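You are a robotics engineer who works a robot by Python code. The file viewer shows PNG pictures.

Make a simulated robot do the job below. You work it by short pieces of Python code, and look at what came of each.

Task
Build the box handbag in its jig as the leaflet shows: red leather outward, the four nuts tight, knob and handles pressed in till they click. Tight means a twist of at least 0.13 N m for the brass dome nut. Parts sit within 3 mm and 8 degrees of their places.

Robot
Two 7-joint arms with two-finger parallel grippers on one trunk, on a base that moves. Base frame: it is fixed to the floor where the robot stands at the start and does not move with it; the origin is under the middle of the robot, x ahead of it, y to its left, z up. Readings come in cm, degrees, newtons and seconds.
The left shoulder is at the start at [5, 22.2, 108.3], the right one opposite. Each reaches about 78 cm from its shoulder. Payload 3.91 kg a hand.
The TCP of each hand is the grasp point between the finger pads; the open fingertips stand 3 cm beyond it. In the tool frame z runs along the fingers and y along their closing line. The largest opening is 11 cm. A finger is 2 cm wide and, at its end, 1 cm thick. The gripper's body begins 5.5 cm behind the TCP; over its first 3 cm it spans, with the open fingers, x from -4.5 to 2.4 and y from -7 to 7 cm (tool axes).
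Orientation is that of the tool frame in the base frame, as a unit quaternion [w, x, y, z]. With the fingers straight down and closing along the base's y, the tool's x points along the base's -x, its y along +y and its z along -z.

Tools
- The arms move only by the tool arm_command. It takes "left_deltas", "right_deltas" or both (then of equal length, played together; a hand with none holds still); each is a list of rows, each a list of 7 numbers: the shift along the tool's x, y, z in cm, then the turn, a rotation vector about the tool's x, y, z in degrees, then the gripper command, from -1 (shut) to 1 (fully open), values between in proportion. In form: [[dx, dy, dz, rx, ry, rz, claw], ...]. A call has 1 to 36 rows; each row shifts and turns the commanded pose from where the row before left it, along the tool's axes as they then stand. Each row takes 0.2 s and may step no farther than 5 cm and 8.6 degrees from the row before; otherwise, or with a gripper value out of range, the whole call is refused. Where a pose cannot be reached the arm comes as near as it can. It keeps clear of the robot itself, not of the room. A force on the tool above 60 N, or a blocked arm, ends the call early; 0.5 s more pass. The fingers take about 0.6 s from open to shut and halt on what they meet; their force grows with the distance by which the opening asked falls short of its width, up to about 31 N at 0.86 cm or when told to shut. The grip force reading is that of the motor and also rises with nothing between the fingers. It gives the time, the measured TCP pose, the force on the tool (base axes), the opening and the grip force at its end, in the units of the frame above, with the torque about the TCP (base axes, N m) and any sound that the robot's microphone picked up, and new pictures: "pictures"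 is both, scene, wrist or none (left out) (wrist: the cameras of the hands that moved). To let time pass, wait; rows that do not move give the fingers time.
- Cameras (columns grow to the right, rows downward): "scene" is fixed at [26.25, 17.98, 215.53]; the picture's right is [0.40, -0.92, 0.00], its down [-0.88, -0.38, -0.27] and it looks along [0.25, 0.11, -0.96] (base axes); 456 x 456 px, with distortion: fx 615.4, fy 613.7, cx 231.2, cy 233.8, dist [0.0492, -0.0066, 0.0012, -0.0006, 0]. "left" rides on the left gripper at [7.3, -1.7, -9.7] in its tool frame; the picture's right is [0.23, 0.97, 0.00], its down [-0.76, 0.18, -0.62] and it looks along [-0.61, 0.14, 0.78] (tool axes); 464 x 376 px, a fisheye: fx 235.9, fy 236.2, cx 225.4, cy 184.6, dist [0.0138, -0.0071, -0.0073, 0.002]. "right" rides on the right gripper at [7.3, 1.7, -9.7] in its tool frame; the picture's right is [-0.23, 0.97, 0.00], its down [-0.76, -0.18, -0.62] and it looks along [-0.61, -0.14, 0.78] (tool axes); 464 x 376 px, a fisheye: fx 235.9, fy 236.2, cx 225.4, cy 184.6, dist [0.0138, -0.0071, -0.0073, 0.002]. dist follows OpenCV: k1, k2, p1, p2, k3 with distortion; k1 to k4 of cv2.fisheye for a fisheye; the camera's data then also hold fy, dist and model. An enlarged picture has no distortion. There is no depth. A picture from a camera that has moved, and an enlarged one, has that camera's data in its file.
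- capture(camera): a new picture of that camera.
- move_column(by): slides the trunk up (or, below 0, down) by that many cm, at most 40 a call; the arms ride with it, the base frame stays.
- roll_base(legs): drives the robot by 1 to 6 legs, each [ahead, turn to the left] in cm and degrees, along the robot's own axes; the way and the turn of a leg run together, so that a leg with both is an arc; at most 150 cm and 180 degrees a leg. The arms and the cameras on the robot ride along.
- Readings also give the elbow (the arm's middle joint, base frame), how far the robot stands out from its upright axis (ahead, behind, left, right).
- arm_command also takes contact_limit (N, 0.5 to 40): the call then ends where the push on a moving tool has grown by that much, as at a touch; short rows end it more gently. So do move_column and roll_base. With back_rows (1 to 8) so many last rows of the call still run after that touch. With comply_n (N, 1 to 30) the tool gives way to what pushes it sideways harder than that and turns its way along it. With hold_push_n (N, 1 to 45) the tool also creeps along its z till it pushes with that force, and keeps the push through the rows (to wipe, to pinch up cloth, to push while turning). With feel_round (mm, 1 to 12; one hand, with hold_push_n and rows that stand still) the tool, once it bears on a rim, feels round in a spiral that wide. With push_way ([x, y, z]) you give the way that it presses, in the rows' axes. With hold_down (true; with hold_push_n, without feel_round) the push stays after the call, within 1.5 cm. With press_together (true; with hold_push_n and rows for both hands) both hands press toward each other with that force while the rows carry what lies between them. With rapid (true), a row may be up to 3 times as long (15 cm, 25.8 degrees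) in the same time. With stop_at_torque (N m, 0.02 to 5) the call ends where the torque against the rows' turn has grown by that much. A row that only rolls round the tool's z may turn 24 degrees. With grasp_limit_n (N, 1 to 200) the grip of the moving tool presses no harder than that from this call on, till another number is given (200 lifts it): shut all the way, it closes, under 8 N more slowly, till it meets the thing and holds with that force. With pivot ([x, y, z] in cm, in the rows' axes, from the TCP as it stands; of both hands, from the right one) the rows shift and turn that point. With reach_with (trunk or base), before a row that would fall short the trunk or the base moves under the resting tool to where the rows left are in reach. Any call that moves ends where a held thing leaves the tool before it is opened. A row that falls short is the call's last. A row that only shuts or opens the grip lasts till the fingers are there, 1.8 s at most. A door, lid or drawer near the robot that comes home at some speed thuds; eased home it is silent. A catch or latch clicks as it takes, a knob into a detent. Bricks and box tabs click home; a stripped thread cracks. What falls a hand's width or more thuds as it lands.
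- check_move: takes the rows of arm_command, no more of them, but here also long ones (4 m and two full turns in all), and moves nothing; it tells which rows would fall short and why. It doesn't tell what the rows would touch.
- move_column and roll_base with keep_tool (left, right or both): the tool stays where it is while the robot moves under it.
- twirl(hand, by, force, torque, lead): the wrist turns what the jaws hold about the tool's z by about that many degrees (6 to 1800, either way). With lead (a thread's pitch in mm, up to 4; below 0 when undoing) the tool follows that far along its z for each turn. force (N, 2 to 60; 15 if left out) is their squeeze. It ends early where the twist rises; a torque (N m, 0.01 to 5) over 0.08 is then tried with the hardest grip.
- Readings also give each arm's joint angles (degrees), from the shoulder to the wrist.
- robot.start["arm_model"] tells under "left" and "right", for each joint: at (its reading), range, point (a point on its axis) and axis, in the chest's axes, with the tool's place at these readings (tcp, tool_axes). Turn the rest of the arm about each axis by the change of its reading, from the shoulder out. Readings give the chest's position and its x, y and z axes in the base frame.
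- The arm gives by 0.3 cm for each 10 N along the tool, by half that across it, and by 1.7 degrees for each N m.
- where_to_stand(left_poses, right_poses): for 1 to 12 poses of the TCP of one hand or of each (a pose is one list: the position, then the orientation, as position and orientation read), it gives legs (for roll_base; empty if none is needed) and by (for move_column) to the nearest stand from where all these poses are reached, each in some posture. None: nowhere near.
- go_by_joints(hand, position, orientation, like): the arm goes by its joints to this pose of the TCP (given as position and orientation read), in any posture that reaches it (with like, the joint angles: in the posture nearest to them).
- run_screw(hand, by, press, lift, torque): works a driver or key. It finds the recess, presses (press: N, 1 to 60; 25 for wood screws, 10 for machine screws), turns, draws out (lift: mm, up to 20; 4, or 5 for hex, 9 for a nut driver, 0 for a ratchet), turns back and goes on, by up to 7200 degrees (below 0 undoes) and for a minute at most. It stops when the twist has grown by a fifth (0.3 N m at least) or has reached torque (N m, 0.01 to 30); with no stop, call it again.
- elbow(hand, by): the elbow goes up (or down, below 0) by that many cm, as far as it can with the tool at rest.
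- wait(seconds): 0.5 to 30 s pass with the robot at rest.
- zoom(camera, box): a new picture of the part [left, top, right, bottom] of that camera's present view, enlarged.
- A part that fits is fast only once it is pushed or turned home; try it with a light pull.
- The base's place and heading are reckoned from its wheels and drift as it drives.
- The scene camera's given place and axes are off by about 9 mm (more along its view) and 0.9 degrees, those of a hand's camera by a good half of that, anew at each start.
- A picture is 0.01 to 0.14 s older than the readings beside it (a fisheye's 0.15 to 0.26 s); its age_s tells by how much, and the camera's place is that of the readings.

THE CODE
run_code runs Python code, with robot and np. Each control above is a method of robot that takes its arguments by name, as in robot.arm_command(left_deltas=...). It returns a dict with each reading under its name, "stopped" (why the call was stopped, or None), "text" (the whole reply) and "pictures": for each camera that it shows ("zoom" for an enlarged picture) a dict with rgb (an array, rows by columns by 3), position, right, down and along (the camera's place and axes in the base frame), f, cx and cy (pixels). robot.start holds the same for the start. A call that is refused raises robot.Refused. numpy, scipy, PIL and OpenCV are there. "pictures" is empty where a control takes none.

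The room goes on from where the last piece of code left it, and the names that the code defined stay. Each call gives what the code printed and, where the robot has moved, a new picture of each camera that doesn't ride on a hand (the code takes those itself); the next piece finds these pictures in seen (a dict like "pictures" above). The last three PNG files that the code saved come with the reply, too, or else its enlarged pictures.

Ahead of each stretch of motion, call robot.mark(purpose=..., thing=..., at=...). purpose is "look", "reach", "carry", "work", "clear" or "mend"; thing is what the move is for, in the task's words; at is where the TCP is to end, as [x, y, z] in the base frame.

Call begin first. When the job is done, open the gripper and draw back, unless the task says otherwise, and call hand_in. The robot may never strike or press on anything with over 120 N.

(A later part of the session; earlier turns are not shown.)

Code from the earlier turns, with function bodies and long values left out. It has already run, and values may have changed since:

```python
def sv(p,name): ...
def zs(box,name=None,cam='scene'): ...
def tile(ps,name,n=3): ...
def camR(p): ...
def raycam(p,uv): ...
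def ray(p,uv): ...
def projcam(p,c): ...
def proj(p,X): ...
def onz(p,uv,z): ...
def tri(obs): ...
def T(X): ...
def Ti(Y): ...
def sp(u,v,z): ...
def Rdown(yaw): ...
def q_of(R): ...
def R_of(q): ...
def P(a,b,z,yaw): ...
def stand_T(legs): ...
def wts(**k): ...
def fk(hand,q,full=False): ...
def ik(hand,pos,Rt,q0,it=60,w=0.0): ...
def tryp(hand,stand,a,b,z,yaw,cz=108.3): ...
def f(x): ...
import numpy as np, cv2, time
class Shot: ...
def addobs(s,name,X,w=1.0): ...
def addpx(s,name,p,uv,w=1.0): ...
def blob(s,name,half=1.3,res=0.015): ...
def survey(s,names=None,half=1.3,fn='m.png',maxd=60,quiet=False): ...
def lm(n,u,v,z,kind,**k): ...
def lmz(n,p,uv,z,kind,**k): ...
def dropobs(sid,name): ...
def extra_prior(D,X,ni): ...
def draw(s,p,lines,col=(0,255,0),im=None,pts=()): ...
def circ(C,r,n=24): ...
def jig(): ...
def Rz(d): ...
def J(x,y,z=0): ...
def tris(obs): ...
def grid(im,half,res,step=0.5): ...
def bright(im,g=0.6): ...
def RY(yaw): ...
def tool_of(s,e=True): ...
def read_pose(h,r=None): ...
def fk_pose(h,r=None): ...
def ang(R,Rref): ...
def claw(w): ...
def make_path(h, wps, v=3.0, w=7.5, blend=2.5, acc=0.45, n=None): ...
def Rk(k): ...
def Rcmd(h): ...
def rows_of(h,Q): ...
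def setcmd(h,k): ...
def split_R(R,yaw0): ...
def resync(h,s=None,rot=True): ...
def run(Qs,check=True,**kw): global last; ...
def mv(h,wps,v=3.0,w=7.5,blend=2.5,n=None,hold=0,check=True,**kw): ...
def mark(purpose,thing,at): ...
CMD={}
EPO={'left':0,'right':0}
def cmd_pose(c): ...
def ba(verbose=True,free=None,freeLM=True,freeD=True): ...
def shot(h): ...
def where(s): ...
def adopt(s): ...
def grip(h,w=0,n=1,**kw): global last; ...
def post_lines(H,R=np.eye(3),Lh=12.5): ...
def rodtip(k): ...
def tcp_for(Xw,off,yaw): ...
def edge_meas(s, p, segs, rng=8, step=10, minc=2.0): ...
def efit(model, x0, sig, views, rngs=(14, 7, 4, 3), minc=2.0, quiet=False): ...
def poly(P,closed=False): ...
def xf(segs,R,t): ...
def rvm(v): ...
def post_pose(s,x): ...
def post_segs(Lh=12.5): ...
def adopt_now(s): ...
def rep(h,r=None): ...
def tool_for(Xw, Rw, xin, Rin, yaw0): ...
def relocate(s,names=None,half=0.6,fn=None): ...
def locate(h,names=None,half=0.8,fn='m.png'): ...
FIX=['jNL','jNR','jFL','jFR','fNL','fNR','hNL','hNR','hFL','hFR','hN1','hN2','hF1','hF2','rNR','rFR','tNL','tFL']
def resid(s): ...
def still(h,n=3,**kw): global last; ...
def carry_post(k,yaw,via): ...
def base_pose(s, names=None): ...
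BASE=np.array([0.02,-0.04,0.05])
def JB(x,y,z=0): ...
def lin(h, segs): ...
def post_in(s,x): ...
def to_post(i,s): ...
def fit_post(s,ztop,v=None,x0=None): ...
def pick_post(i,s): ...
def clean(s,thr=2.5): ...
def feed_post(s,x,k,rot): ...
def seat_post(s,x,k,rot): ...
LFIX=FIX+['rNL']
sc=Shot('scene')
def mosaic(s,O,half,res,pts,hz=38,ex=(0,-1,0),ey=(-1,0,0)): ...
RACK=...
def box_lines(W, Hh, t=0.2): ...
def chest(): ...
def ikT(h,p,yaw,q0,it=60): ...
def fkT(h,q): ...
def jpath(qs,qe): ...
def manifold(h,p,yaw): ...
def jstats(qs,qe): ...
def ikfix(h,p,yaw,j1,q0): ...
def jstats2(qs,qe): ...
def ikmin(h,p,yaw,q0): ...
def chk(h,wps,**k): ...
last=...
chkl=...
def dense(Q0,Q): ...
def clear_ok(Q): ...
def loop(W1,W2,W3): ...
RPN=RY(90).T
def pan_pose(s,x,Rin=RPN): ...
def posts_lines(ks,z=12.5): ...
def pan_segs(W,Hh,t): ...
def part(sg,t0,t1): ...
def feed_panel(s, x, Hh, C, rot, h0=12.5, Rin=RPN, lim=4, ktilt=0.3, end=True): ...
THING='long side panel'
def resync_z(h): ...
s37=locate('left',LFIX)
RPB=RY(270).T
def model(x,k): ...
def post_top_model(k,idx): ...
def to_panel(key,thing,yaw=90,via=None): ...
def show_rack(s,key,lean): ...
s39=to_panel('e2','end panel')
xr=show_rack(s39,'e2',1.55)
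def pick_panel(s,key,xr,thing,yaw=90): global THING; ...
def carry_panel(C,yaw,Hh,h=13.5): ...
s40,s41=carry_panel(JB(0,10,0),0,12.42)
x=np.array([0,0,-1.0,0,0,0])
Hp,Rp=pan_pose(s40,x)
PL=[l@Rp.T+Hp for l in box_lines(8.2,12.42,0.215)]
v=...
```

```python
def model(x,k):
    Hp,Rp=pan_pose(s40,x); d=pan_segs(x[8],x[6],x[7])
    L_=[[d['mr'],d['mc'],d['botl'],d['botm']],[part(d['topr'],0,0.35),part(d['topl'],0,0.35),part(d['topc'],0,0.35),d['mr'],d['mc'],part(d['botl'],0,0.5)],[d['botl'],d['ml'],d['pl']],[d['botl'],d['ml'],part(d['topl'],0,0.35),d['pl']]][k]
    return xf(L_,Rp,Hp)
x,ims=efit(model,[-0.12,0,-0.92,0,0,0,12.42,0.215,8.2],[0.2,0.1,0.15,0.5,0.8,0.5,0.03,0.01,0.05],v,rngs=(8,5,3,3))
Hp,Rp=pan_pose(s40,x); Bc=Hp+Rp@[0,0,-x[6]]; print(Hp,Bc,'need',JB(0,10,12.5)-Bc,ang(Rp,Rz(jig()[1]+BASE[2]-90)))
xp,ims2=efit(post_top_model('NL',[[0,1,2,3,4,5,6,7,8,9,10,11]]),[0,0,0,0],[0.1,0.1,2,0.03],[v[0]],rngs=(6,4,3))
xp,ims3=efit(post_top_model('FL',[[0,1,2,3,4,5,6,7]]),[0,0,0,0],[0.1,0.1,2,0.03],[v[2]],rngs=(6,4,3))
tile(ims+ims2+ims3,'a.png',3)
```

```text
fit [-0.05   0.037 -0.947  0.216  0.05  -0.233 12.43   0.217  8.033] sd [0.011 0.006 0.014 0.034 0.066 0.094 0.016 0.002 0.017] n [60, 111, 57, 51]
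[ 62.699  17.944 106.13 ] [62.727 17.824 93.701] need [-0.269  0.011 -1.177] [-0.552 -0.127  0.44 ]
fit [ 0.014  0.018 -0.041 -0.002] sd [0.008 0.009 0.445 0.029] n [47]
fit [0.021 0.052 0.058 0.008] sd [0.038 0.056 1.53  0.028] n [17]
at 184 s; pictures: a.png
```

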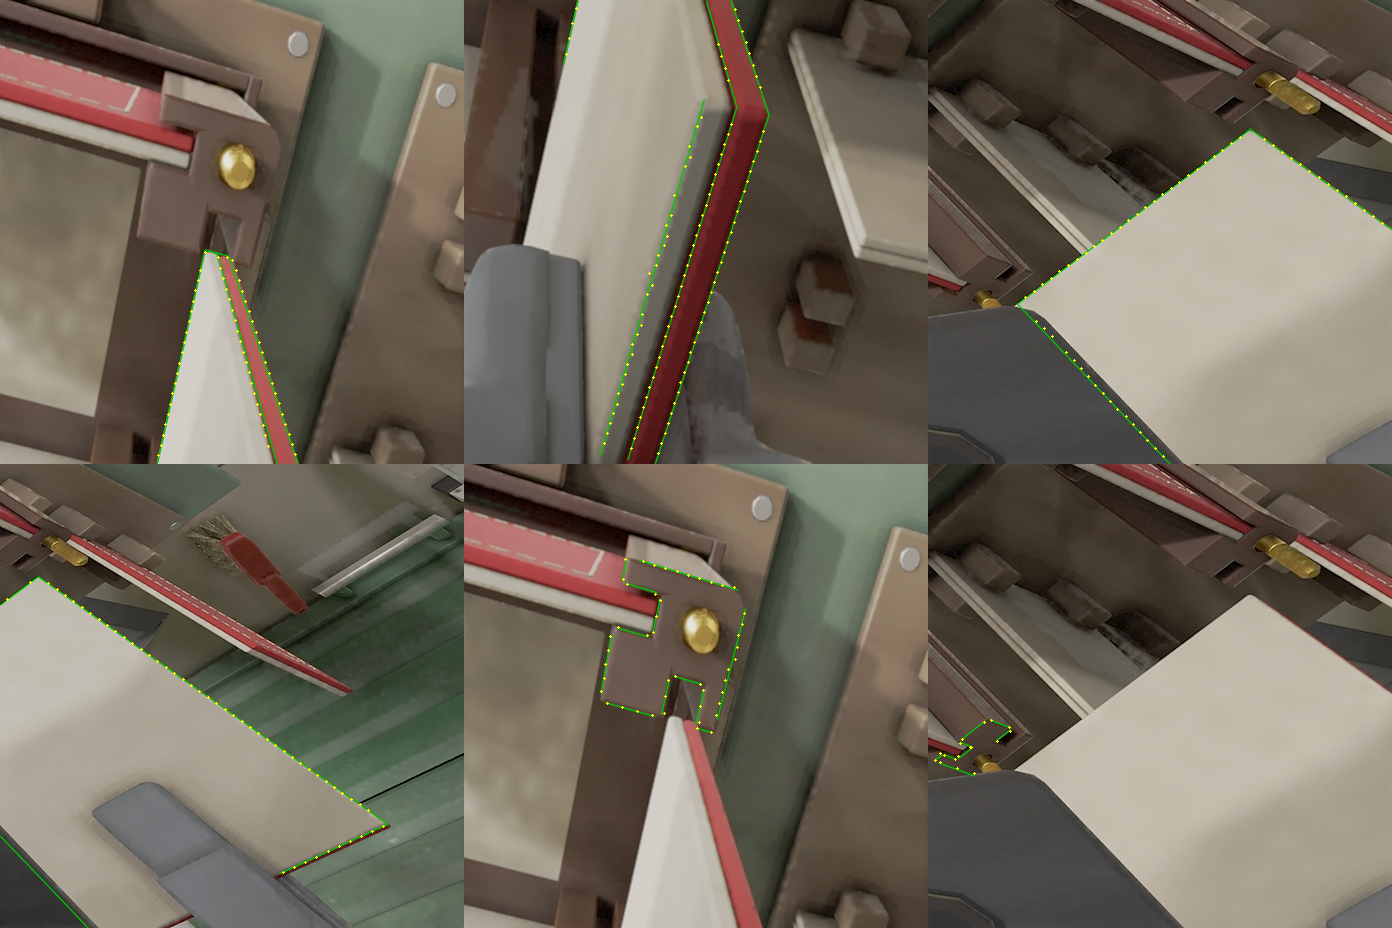

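```python
def model(x,k):
    Hp,Rp=pan_pose(s40,x); d=pan_segs(8.16,x[6],x[7])
    L_=[[d['mr'],d['mc'],d['botl'],d['botm']],[part(d['topr'],0,0.35),part(d['topl'],0,0.35),part(d['topc'],0,0.35),d['mr'],d['mc'],part(d['botl'],0,0.5)],[d['botl'],d['ml']],[d['botl'],d['ml'],part(d['topl'],0,0.35)]][k]
    return xf(L_,Rp,Hp)
x,ims=efit(model,[-0.11,0.03,-0.94,0.2,0,-0.2,12.42,0.215],[0.2,0.1,0.15,0.5,0.8,0.5,0.03,0.01],v,rngs=(6,4,3))
Hp,Rp=pan_pose(s40,x); Bc=Hp+Rp@[0,0,-x[6]]; print(Hp,Bc,'need',JB(0,10,12.5)-Bc,ang(Rp,Rz(jig()[1]+BASE[2]-90)))
ok=feed_panel(s40,x,x[6],JB(0,10,0)+[0.0,0.03,0],-90)
```

```text
fit [-0.114  0.037 -0.949  0.224  0.026 -0.21  12.431  0.216] sd [0.008 0.006 0.014 0.033 0.066 0.091 0.016 0.002] n [59, 118, 41, 52]
[ 62.763  17.944 106.132] [62.796 17.823 93.701] need [-0.338  0.012 -1.178] [-0.56  -0.151  0.418]
L t=186.6 p [ 62.17  18.03 103.1 ] yaw -0.0 tilt [0.2 0.3] F [ 0.4  0.4 -0.4] M [-0.02 -0.02  0.02] w 0.46 gf 30.9 q [108  37 -81 119 -67 100 -95] []
L t=192.8 p [62.19 17.95 91.59] yaw -0.0 tilt [0.2 0.1] F [0.1 0.6 0.8] M [-0.05 -0.05  0.  ] w 0.46 gf 30.8 q [ 95  39 -91 126 -86  89 -93] ["stopped in row 28 (left hand): the force on the tool changed by as much as was asked; the commanded pose now lies on the row's line, as far along as t"]
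height left 0.08429901378494264
at 193 s; pictures: scene
```

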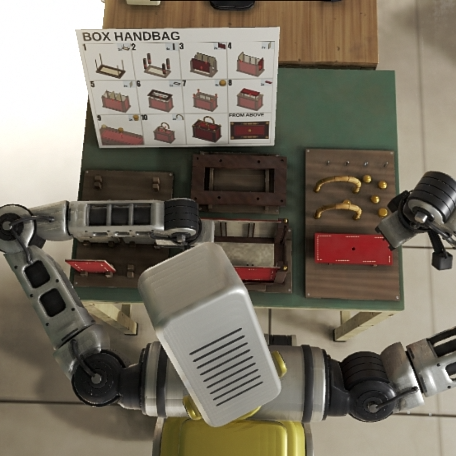

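```python
resync_z('left'); p0=CMD['left']['p']
print(chkl('left',[(np.r_[p0[:2],100.5],0),((58.8,37.7,100),90),((58.35,39.2,90.5),90),((58.35,39.2,107.5),90),((62.5,-2.2,107.5),180),((62.5,-2.2,91.5),180)]))
r=chkl('left',[(np.r_[p0[:2],100.5],0),((58.8,37.7,100),90),((58.35,39.2,90.5),90),((58.35,39.2,107.5),90),((62.5,-2.2,107.5),180),((62.5,-2.2,91.5),180)])
assert 'every row' in r
s42=to_panel('e1','end panel'); xr=show_rack(s42,'e1',-1.55)
```

```text
every row is in reach
L t=193.3 p [62.21 18.   91.61] yaw -0.0 tilt [0.2 0.1] F [-0.4  0.7  0.1] M [-0.02  0.05  0.01] w 2.44 gf 0.1 q [ 95  39 -91 125 -86  89 -93] []
L t=196.8 p [58.1  39.22 96.24] yaw 90.2 tilt [ 0.2 -0. ] F [ 0.5 -0.2 -0.9] M [-0.   -0.01  0.03] w 3.24 gf 0.1 q [103  86 -88 134 -79 100 -42] []
n 2 res [0.2 2.3]
shot 48 tool at [58.195 39.166 96.331] yaw 90.03 tilt [0.076 0.022] | minus cmd [-0.155 -0.014 -0.169] -0.14 [0.076 0.022]
fit [-0.03  -0.011  0.002  0.204] sd [0.005 0.013 0.033 0.062] n [56, 55]
at 197 s; pictures: scene, a.png
```

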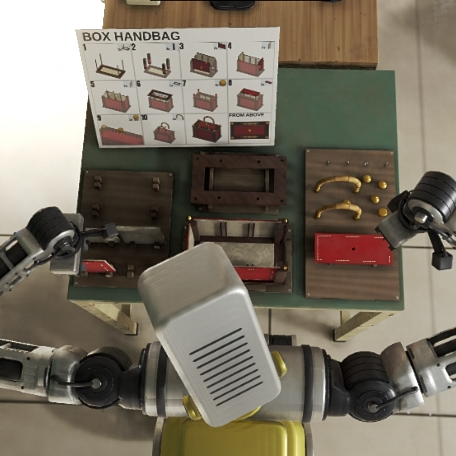

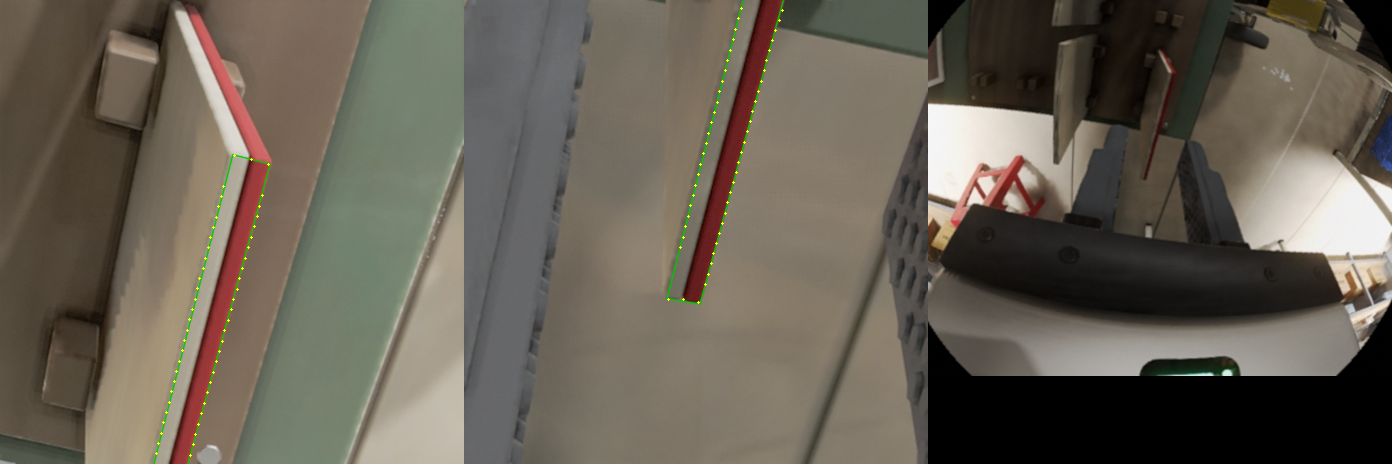

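```python
pick_panel(s42,'e1',xr,'end panel')
s43,s44=carry_panel(JB(0,-10,0),180,12.42); base_pose(s43)
x=np.array([0,0.03,-0.97,0,0,0]); Hp,Rp=pan_pose(s43,x); PL=[l@Rp.T+Hp for l in box_lines(8.16,12.42,0.215)]
v=[(s43,s43.zoom(Hp+Rp@X,reuse=False)) for X in ([0,-4.1,-11],[0,-3,0])]+[(s44,s44.zoom(Hp+Rp@X,half=30,reuse=False)) for X in ([0,3,-12.4],[0,-3,-12.4])]
def model(x,k):
    Hp,Rp=pan_pose(s43,x); d=pan_segs(8.16,x[6],x[7])
    L_=[[d['mr'],d['mc'],d['botl'],d['botm']],[part(d['topr'],0,0.35),part(d['topl'],0,0.35),part(d['topc'],0,0.35),d['mr'],d['mc'],part(d['botl'],0,0.5)],[d['botr'],d['pl']],[d['botr'],part(d['mr'],0.7,1)]][k]
    return xf(L_,Rp,Hp)
x,ims=efit(model,[0,0.03,-0.97,0.2,0,-0.2,12.42,0.215],[0.2,0.1,0.15,0.5,0.8,0.5,0.03,0.01],v,rngs=(14,8,4,3))
Hp,Rp=pan_pose(s43,x); Bc=Hp+Rp@[0,0,-x[6]]; print(Hp,Bc,'need',JB(0,-10,12.5)-Bc,ang(Rp,Rz(jig()[1]+BASE[2]+90)))
ims=[draw(s,p,posts_lines(['FR','NR']),col=(0,255,255),im=im) for (s,p),im in zip(v,ims)]
tile(ims+[s43.p['rgb'],s44.p['rgb']],'a.png',3)
```

```text
L t=198.3 p [58.4  39.28 90.55] yaw 90.3 tilt [0.  0.2] F [ 0.5  0.  -0.6] M [0.   0.01 0.01] w 2.16 gf 0.1 q [ 95  87 -93 135 -88  92 -42] []
L t=198.8 p [58.41 39.27 90.59] yaw 90.3 tilt [0.  0.2] F [-0.9 -0.5  0.9] M [-0.01 -0.01 -0.04] w 0.44 gf 31.4 q [ 95  87 -93 135 -88  92 -42] []
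L t=203.3 p [ 62.58  -1.99 104.99] yaw 180.3 tilt [0.1 0.3] F [-0.9 -0.5 -0.9] M [-0.01 -0.03  0.  ] w 0.44 gf 31.1 q [124  -2 -97  87 -55  85  86] []
n 4 res [0.2 0.2 0.5 0.8]
shot 49 tool at [ 62.645  -2.007 104.989] yaw 180.10 tilt [0.059 0.208] | minus cmd [0.147 0.158 0.045] -0.01 [0.036 0.202]
n 11 res [0.1 0.1 0.1 0.2 0.2 0.2 0.3 0.3 0.3 0.3 0.5]
shot 50 tool at [ 60.879 -21.009 111.059] yaw 35.31 tilt [-0.099 -0.054] | minus cmd [-0.121 -0.009  0.059] 0.31 [-0.099 -0.054]
lNL [0.015 0.029]; BASE [ 0.015  0.03  -0.009]
fit [ 0.026  0.059 -0.857  0.282  0.17  -0.128 12.426  0.218] sd [0.011 0.007 0.027 0.042 0.083 0.084 0.027 0.002] n [63, 90, 57, 43]
[ 62.674  -2.066 105.846] [62.666 -1.992 93.421] need [-0.173 -0.194 -0.897] [0.342 0.039 0.063]
at 203 s; pictures: scene, a.png
```

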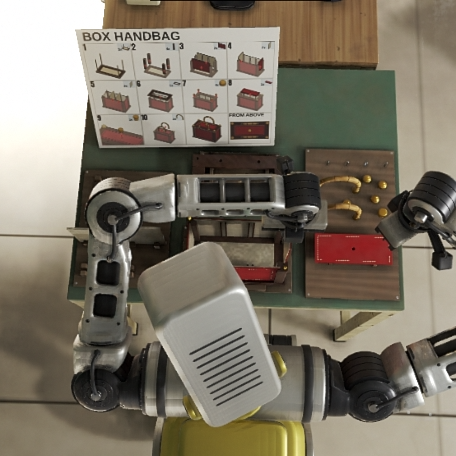

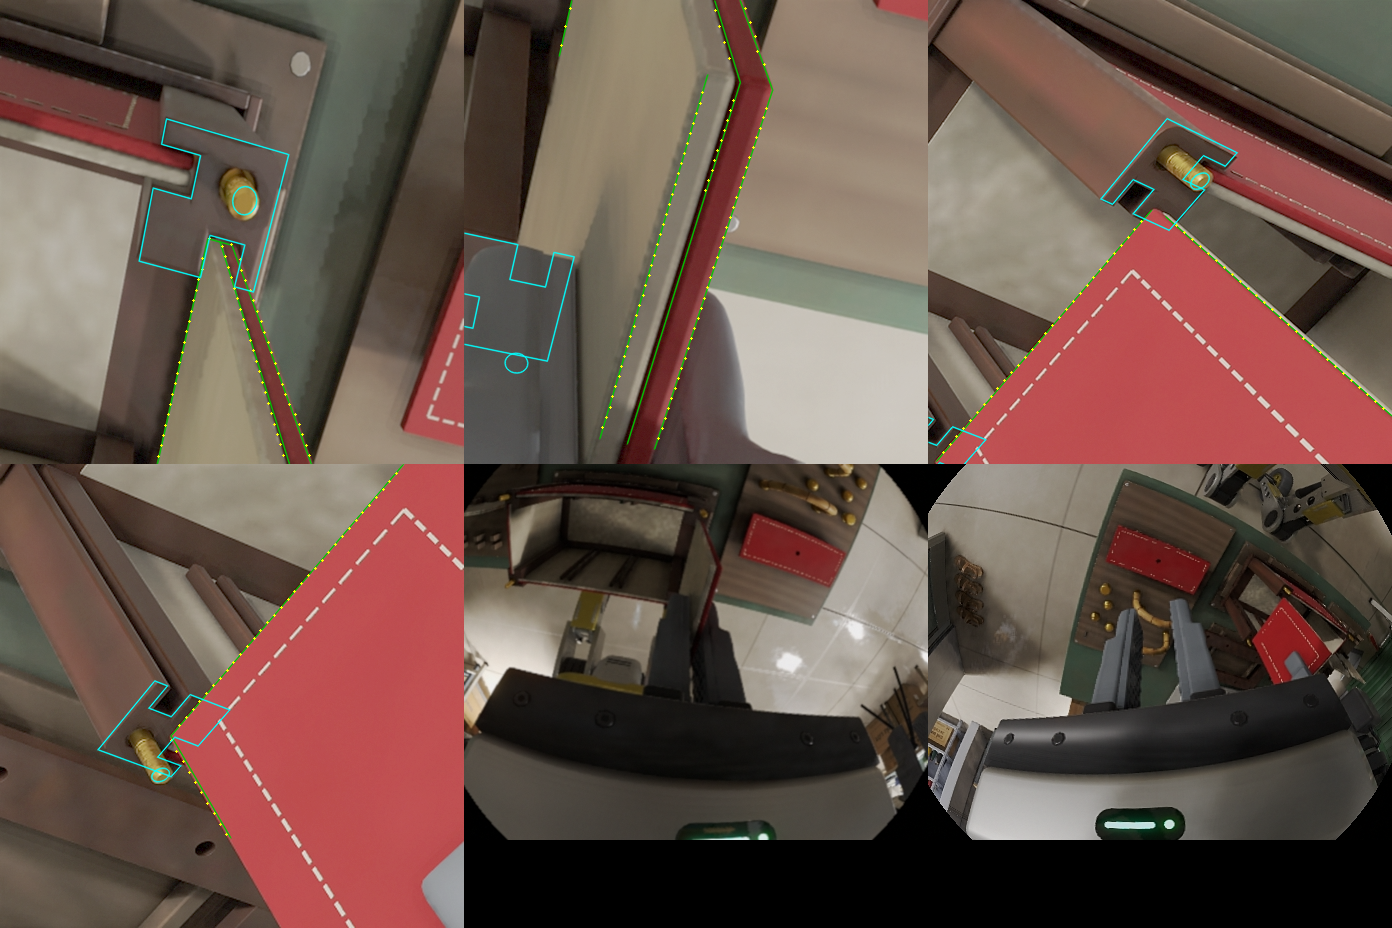

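```python
ok=feed_panel(s43,x,x[6],JB(0,-10,0)+[0.0,0.03,0],90)
```

```text
L t=205.5 p [ 62.7   -2.12 103.18] yaw 180.2 tilt [0.1 0.6] F [-1.8 -0.2  1.3] M [0.01 0.18 0.  ] w 0.44 gf 31.1 q [123  -2 -98  88 -56  83  86] []
L t=211.8 p [62.47 -2.19 91.61] yaw 180.2 tilt [-0.2  0. ] F [-0.4  0.6  0.4] M [0.06 0.04 0.02] w 0.44 gf 31.1 q [ 115   -5 -109   95  -66   68   91] ["stopped in row 28 (left hand): the force on the tool changed by as much as was asked; the commanded pose now lies on the row's line, as far along as t"]
height left 0.018386677823258424
at 212 s; pictures: scene
```

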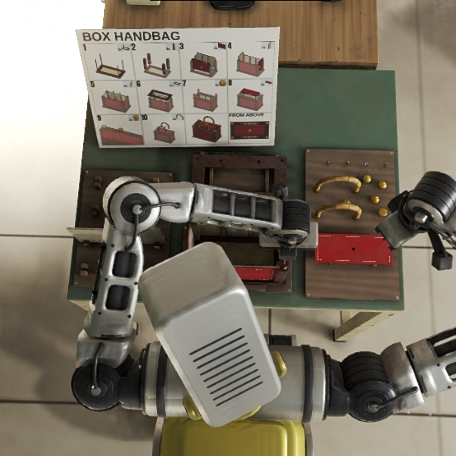

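```python
s45=to_panel('d2','divider'); xr=show_rack(s45,'d2',1.6)
s46=locate('right',FIX+['lidh','tNR','tFR']); clean(s46)
ps_=[s46.zoom(JB(5,y,z),half=22,reuse=False) for y,z in ((-3,10),(3,10),(-3,3))]
pc_=[sc.zoom(JB(5,y,10),half=18,reuse=False) for y in (-3,3)]
ims=[]
for p,y in zip(pc_,(-3,3)): ims.append(grid(bright(sc.warp(p,JB(4.78,y,9),(0,-1,0),(0,0,-1),(2,4),0.02)),(2,4),0.02))
for p,y in zip(ps_,(-3,3)): ims.append(grid(bright(s46.warp(p,JB(4.78,y,9),(0,-1,0),(0,0,-1),(2,4),0.02)),(2,4),0.02))
tile([bright(p['rgb']) for p in ps_+pc_]+[np.hstack(ims[:2]),np.hstack(ims[2:])],'b.png',3)
```

```text
L t=212.3 p [62.47 -2.19 91.6 ] yaw 180.2 tilt [-0.2  0. ] F [-0.3 -0.7  0.7] M [0.02 0.01 0.  ] w 2.44 gf 0.0 q [ 115   -5 -109   95  -66   68   91] []
L t=216.1 p [65.45 28.85 95.62] yaw 90.7 tilt [-0.  -0.2] F [ 0.3 -0.4  0.4] M [ 0.02  0.01 -0.04] w 3.25 gf 0.2 q [108  58 -99 122 -78  90 -26] []
n 4 res [0.1 0.2 0.2 3.3]
shot 51 tool at [65.588 28.731 95.583] yaw 90.53 tilt [-0.035 -0.083] | minus cmd [ 0.238 -0.069 -0.267] 0.35 [-0.035 -0.083]
fit [ 0.023 -0.034  0.042  0.178] sd [0.004 0.013 0.028 0.058] n [55, 55]
n 11 res [0.1 0.1 0.1 0.2 0.2 0.2 0.2 0.2 0.3 0.4 0.5]
shot 52 tool at [ 60.869 -21.016 111.063] yaw 35.29 tilt [-0.078 -0.048] | minus cmd [-0.131 -0.016  0.063] 0.29 [-0.078 -0.048]
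at 216 s; pictures: scene, a.png, b.png
```

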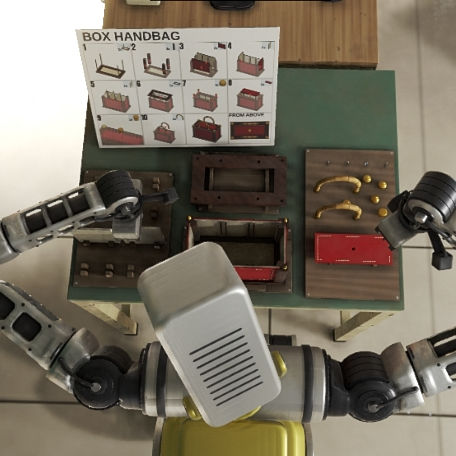

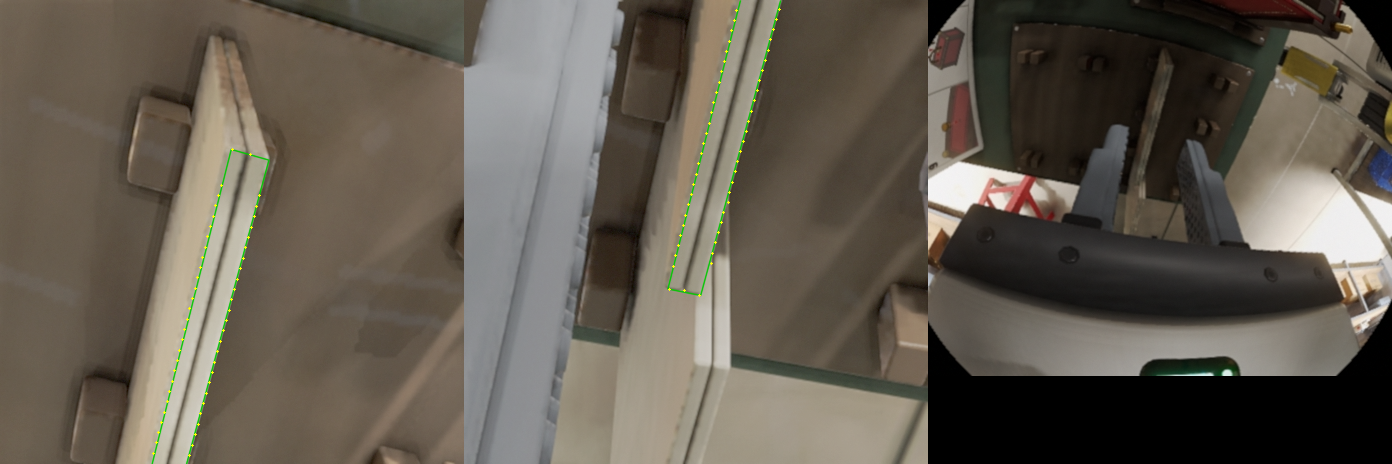

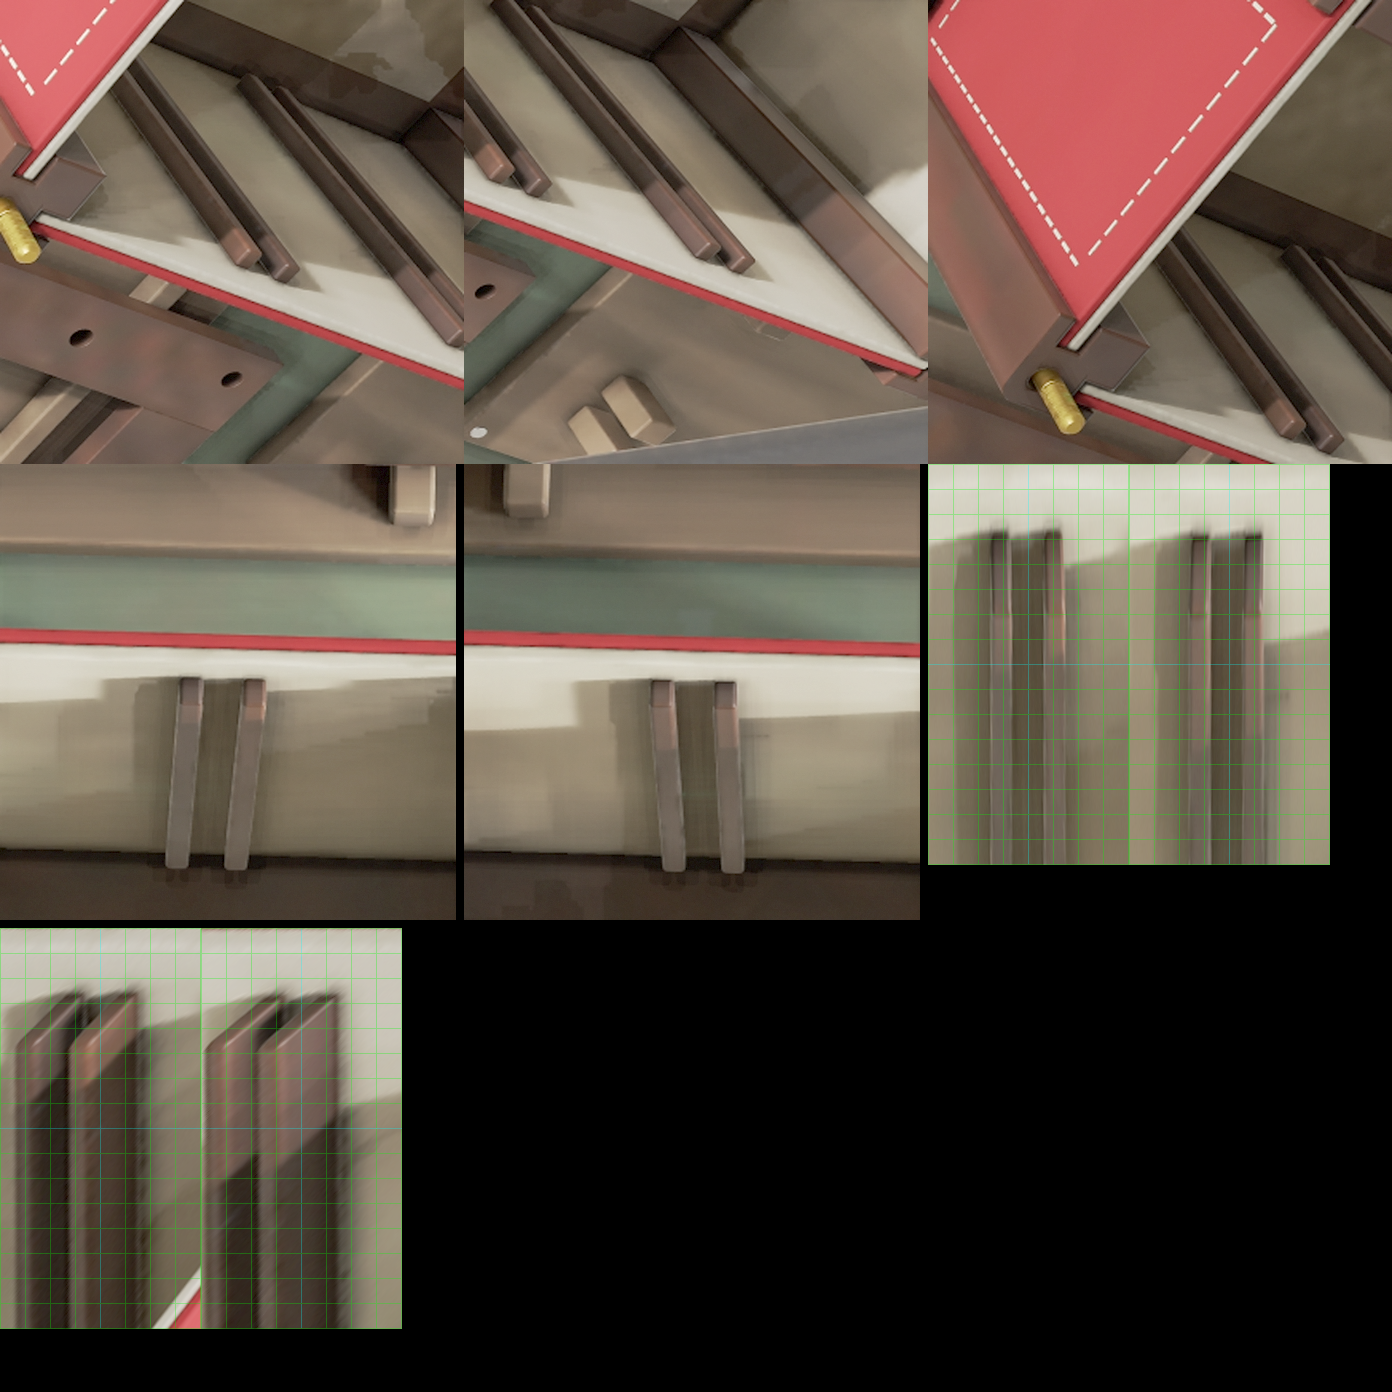

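```python
RACK['d2']=(65.38,28.8,90.89,9.2); RACK['d1']=(65.38,39.2,90.89,9.2)
pick_panel(s45,'d2',xr,'divider')
s47,s48=carry_panel(JB(0,-3,0),0,11.8,h=13.2)
def rib_lines(y,sa,z=11.6):
    return [np.array([JB(sa*4.78,y+d*0.33,z),JB(sa*4.33,y+d*0.33,z),JB(sa*4.33,y+d*0.73,z),JB(sa*4.78,y+d*0.73,z)]) for d in (-1,1)]+[np.array([JB(sa*4.785,y-2,12.42),JB(sa*4.785,y+2,12.42)])]
def fit_div(sa,sb,y):
    x=np.array([0,0.04,-0.95,0.2,0,-0.15,11.8,0.215,9.2]); Hp,Rp=pan_pose(sa,x)
    v=[(sa,sa.zoom(Hp+Rp@X,reuse=False)) for X in ([0,-4.6,-10.5],[0,-3.5,0])]+[(sb,sb.zoom(Hp+Rp@X,half=30,reuse=False)) for X in ([0,3,-11.8],[0,-3,-11.8])]
    def model(x,k):
        Hp,Rp=pan_pose(sa,x); d=pan_segs(x[8],x[6],x[7])
        L_=[[d['mr'],d['botl'],d['botm']],[part(d['topr'],0,0.35),part(d['topl'],0,0.35),d['mr'],part(d['botl'],0,0.5)],[d['botl'],part(d['pl'],0.8,1)],[d['botl'],d['mr']]][k]
        return xf(L_,Rp,Hp)
    x,ims=efit(model,x,[0.2,0.05,0.15,0.4,0.8,0.4,0.05,0.01,0.04],v,rngs=(14,8,4,3))
    Hp,Rp=pan_pose(sa,x); Bc=Hp+Rp@[0,0,-x[6]]; print(Hp,Bc,'need',JB(0,y,11.6)-Bc,ang(Rp,Rz(jig()[1]+BASE[2]-90)))
    ims=[draw(s,p,rib_lines(y,1)+rib_lines(y,-1),col=(0,255,255),im=im) for (s,p),im in zip(v,ims)]
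    tile(ims+[bright(v[0][1]['rgb']),grid(bright(sa.top(v[0][1],JB(-4.6,y,11.6),1.5,0.0075)),1.5,0.0075,0.33)],'a.png',3); return x
base_pose(s47); x=fit_div(s47,s48,-3)
```

```text
L t=217.6 p [65.2  28.77 89.86] yaw 90.2 tilt [0. 0.] F [-0.4  0.4 -0.6] M [ 0.02 -0.04  0.  ] w 2.24 gf 0.0 q [ 104   58 -105  124  -86   83  -25] []
L t=218.2 p [65.2  28.77 89.85] yaw 90.2 tilt [0. 0.] F [ 1.3  0.3 -0.6] M [0.02 0.01 0.  ] w 0.46 gf 30.6 q [ 104   58 -105  124  -86   83  -25] []
L t=222.1 p [ 62.25   4.73 104.51] yaw -0.0 tilt [ 0.1 -0. ] F [-0.5  0.6 -0.2] M [-0.01 -0.01 -0.02] w 0.46 gf 31.1 q [110  11 -82 101 -68  97 -87] []
n 12 res [0.1 0.1 0.1 0.1 0.2 0.2 0.2 0.4 0.4 0.5 0.7 0.7]
shot 53 tool at [ 62.277   4.639 104.526] yaw -0.11 tilt [0.168 0.1  ] | minus cmd [-0.196 -0.175  0.502] -0.28 [0.179 0.125]
n 11 res [0.1 0.1 0.2 0.2 0.2 0.2 0.2 0.3 0.3 0.3 0.4]
shot 54 tool at [ 60.874 -21.01  111.063] yaw 35.31 tilt [-0.09  -0.052] | minus cmd [-0.126 -0.01   0.063] 0.31 [-0.09  -0.052]
lFL [0.052 0.087]; lFR [0.067 0.043]; BASE [0.058 0.061 0.047]
fit [ 0.009  0.022 -0.865  0.254 -0.148 -0.078 11.778  0.198  9.261] sd [0.018 0.011 0.044 0.048 0.084 0.086 0.042 0.002 0.028] n [41, 93, 42, 53]
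[ 62.269   4.659 105.391] [62.279  4.641 93.613] need [ 0.24   0.203 -1.99 ] [-0.086 -0.048 -0.257]
at 222 s; pictures: scene, a.png
```

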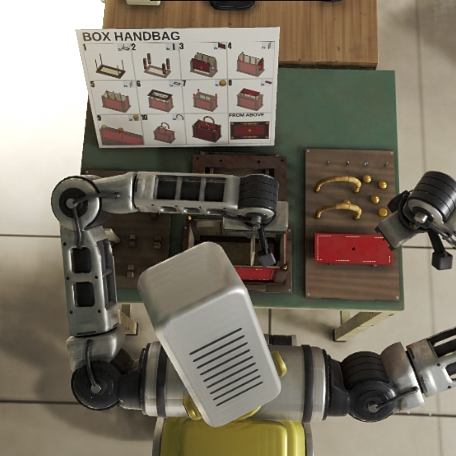

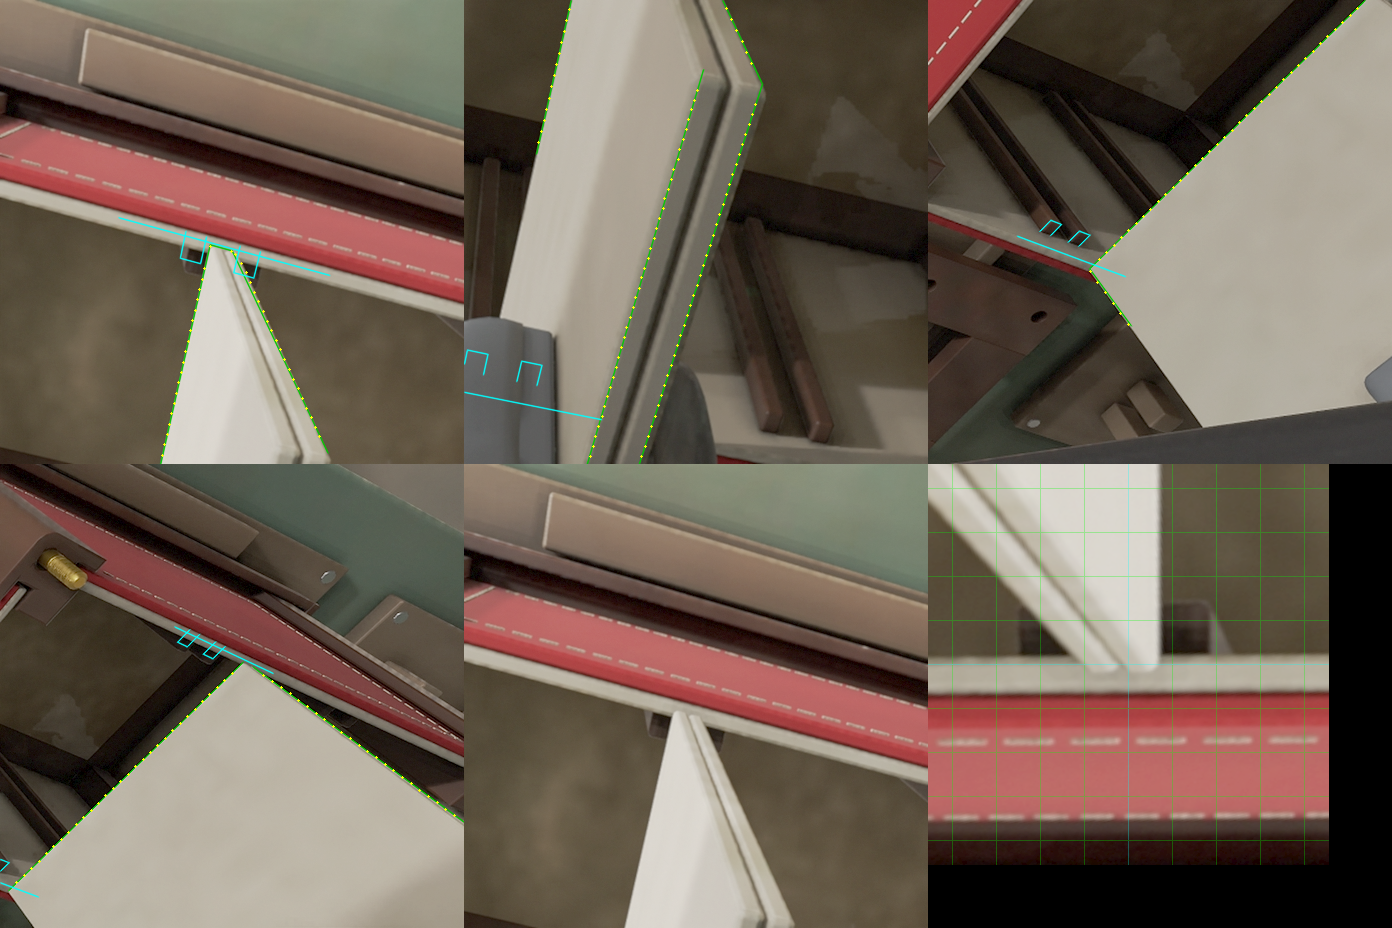

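```python
def toJ(X): C,yaw=jig(); return (np.atleast_2d(X)-JB(0,0,0))@Rz(yaw+BASE[2])
zJ=jig()[0][2]
print('back panel red/cream line',toJ(sc.onz(pc_[0],[(228,184),(228,171)],zJ+12.42)))
print('ribs',toJ(sc.onz(pc_[0],[(180,243),(203,243),(243,243),(266,243)],zJ+11.6)))
print('ribs L',toJ(sc.onz(pc_[1],[(651-464,244),(674-464,244),(714-464,244),(738-464,244)],zJ+11.6)))
p=s47.zoom(JB(4.8,0.5,12),reuse=False); p2=s48.zoom(JB(4.8,-4.5,12),half=20,reuse=False)
tile([grid(bright(s47.top(p,JB(5,1,12.42),1.5,0.0075)),1.5,0.0075,0.215),grid(bright(s48.top(p2,JB(5,-5,12.42),1.5,0.0075)),1.5,0.0075,0.215),grid(bright(s48.top(p2,JB(4.5,-3,11.6),1.5,0.0075)),1.5,0.0075,0.33)],'a.png',3)
```

```text
back panel red/cream line [[ 5.025 -3.063 12.42 ]
 [ 5.25  -3.058 12.42 ]]
ribs [[ 4.218 -2.304 11.6  ]
 [ 4.23  -2.687 11.6  ]
 [ 4.25  -3.353 11.6  ]
 [ 4.261 -3.737 11.6  ]]
ribs L [[ 4.235  3.692 11.6  ]
 [ 4.247  3.308 11.6  ]
 [ 4.267  2.641 11.6  ]
 [ 4.279  2.241 11.6  ]]
at 222 s; pictures: a.png
```

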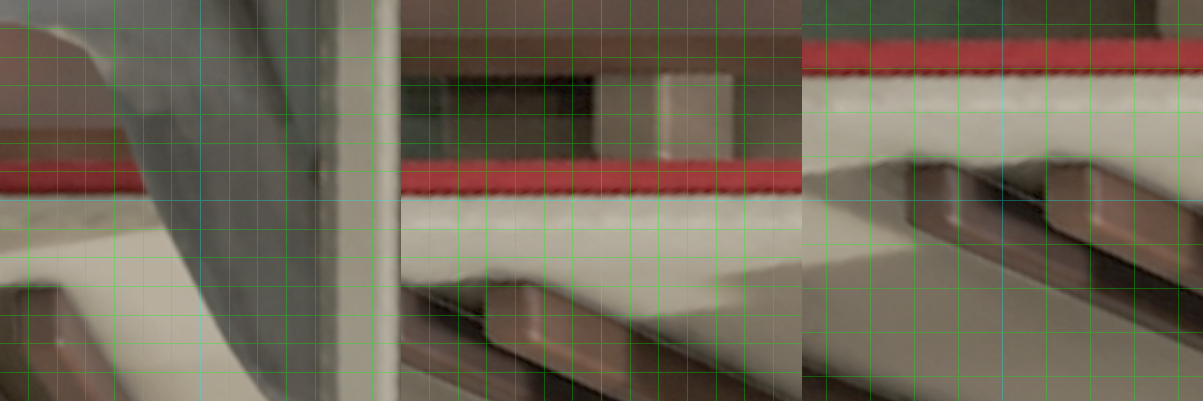

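```python
def feed_div(s,x,C,rot,lim=4,ktilt=0.3):
    Hh=x[6]; Ri=rvm(x[3:6])@RPN; Bi=x[:3]+Ri@[0,0,-Hh]; adopt_now(s); Rw=Rz(jig()[1]+BASE[2]+rot); up=np.array([0,0,1.])
    pt,y,tl=tool_for(C,Rw,Bi,Ri,CMD['left']['yaw']); tl=tl+ktilt*(CMD['left']['tilt']-tl); pt=C-rvm(tl)@RY(y)@Bi
    mark('carry',THING,pt)
    Q=lin('left',[(pt+12.75*up,y,None,tl,0.25),(pt+10.8*up,None,None,None,0.28)])
    run({'left':Q},contact_limit=lim)
    if last['stopped']: EPO['left']+=1; print('height left',read_pose('left')[0][2]-pt[2]); return False
    Q=lin('left',[(pt+1.0*up,None,None,None,0.5),(pt-0.5*up,None,None,None,0.25)])
    run({'left':Q},contact_limit=7); EPO['left']+=1; print('height left',read_pose('left')[0][2]-pt[2]); return True
ok=feed_div(s47,x,JB(0.07,-2.96,0),-90-0.65)
```

```text
L t=224.6 p [ 62.56   4.98 101.53] yaw -0.4 tilt [0.  0.1] F [ 0.5 -1.8  0.6] M [-0.14  0.    0.  ] w 0.46 gf 30.3 q [107  12 -85 104 -71  94 -87] []
L t=230.2 p [62.42  4.95 90.98] yaw -0.3 tilt [ 0.2 -0. ] F [-0.2 -0.6 -0.2] M [-0.04 -0.02  0.01] w 0.46 gf 30.9 q [ 98  12 -95 108 -84  84 -84] ["stopped in row 25 (left hand): the force on the tool changed by as much as was asked; the commanded pose now lies on the row's line, as far along as t"]
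height left 0.04381834314422406
at 230 s; pictures: scene
```

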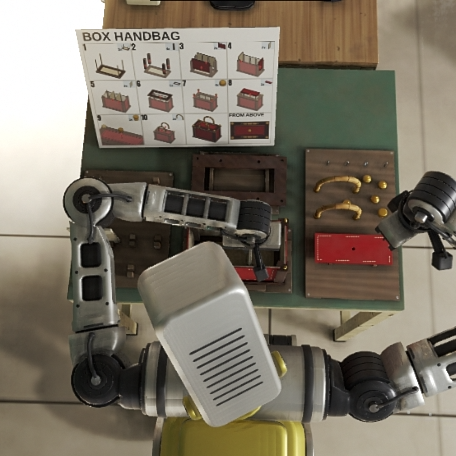

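```python
s49=to_panel('d1','divider'); xr=show_rack(s49,'d1',-1.6)
```

```text
L t=230.7 p [62.59  4.98 90.94] yaw -0.3 tilt [ 0.2 -0. ] F [-0.1 -0.8  0.8] M [ 0.01  0.01 -0.02] w 2.45 gf 0.1 q [ 98  12 -95 108 -84  85 -85] []
L t=234.5 p [65.27 39.37 95.72] yaw 90.3 tilt [-0.4 -0. ] F [-0.7 -0.1 -0.7] M [0.   0.   0.02] w 3.26 gf 0.1 q [105  76 -94 119 -82  96 -46] []
n 2 res [0.4 0.6]
shot 55 tool at [65.417 39.226 95.897] yaw 90.22 tilt [-0.337 -0.052] | minus cmd [0.067 0.026 0.007] 0.04 [-0.337 -0.052]
fit [ 0.028 -0.046  0.037  0.062] sd [0.005 0.014 0.031 0.052] n [54, 51]
at 235 s; pictures: scene, a.png
```

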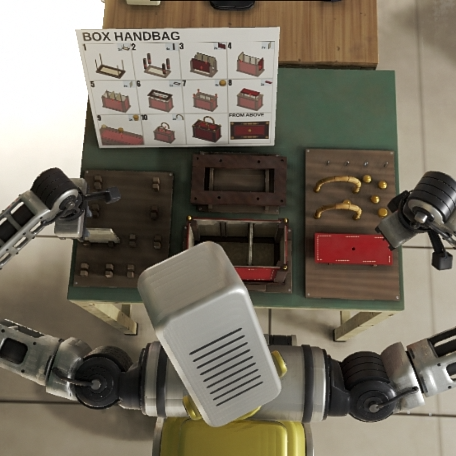

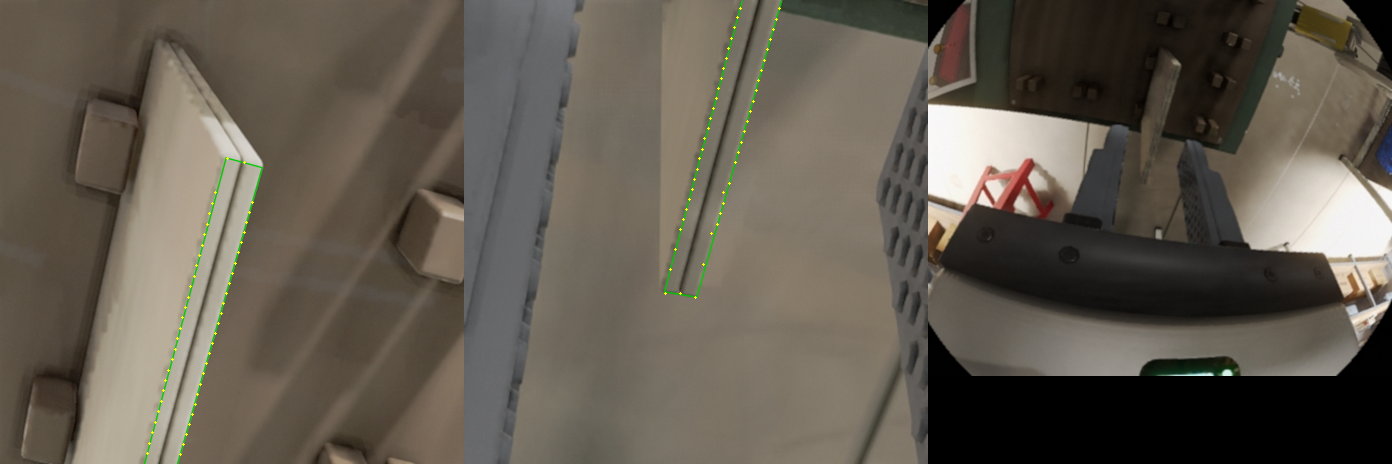

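```python
pc2=[sc.zoom(JB(5,y,10),half=18,reuse=False) for y in (3,)]
pick_panel(s49,'d1',xr,'divider')
s50,s51=carry_panel(JB(0.07,3.04,0),0,11.8,h=13.0)
x=fit_div(s50,s51,3)
p2=s51.zoom(JB(4.8,2,12),half=20,reuse=False)
tile([grid(bright(s51.top(p2,JB(5,0.5,12.42),1.5,0.0075)),1.5,0.0075,0.215),grid(bright(sc.top(pc2[0],JB(4.5,3,11.6),1.5,0.0075)),1.5,0.0075,0.33)],'b.png',2)
```

```text
L t=235.9 p [64.99 39.34 89.59] yaw 90.3 tilt [0.2 0.1] F [-0.1  0.  -0.1] M [ 0.01 -0.    0.  ] w 2.23 gf 0.0 q [ 97  77 -98 121 -89  89 -45] []
L t=236.5 p [65.1  39.34 89.65] yaw 90.3 tilt [ 0.2 -0.4] F [ 2.2 -0.2  0.3] M [ 0.01 -0.23 -0.01] w 0.46 gf 30.9 q [ 97  77 -98 121 -89  88 -45] []
L t=240.6 p [ 62.35  11.08 103.69] yaw 0.4 tilt [ 0.1 -0. ] F [ 0.7 -0.2 -0.3] M [ 0.    0.01 -0.01] w 0.46 gf 31.2 q [107  23 -80 111 -69 100 -89] []
n 12 res [0.  0.1 0.1 0.2 0.2 0.3 0.3 0.3 0.4 0.5 0.5 2.3]
shot 56 tool at [ 62.4    10.984 103.795] yaw 0.45 tilt [0.088 0.007] | minus cmd [-0.166  0.099 -0.029] 0.23 [0.189 0.023]
n 11 res [0.1 0.1 0.2 0.2 0.2 0.2 0.2 0.3 0.3 0.3 1. ]
shot 57 tool at [ 60.871 -21.005 111.063] yaw 35.32 tilt [-0.09  -0.046] | minus cmd [-0.129 -0.005  0.063] 0.32 [-0.09  -0.046]
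fit [ 0.139  0.026 -1.11   0.277 -0.071 -0.105 11.746  0.199  9.257] sd [0.018 0.011 0.044 0.049 0.082 0.09  0.042 0.002 0.028] n [41, 94, 37, 50]
[ 62.261  11.007 104.905] [62.274 10.968 93.159] need [ 0.221 -0.124 -1.536] [-0.189 -0.066  0.339]
at 241 s; pictures: scene, a.png, b.png
```

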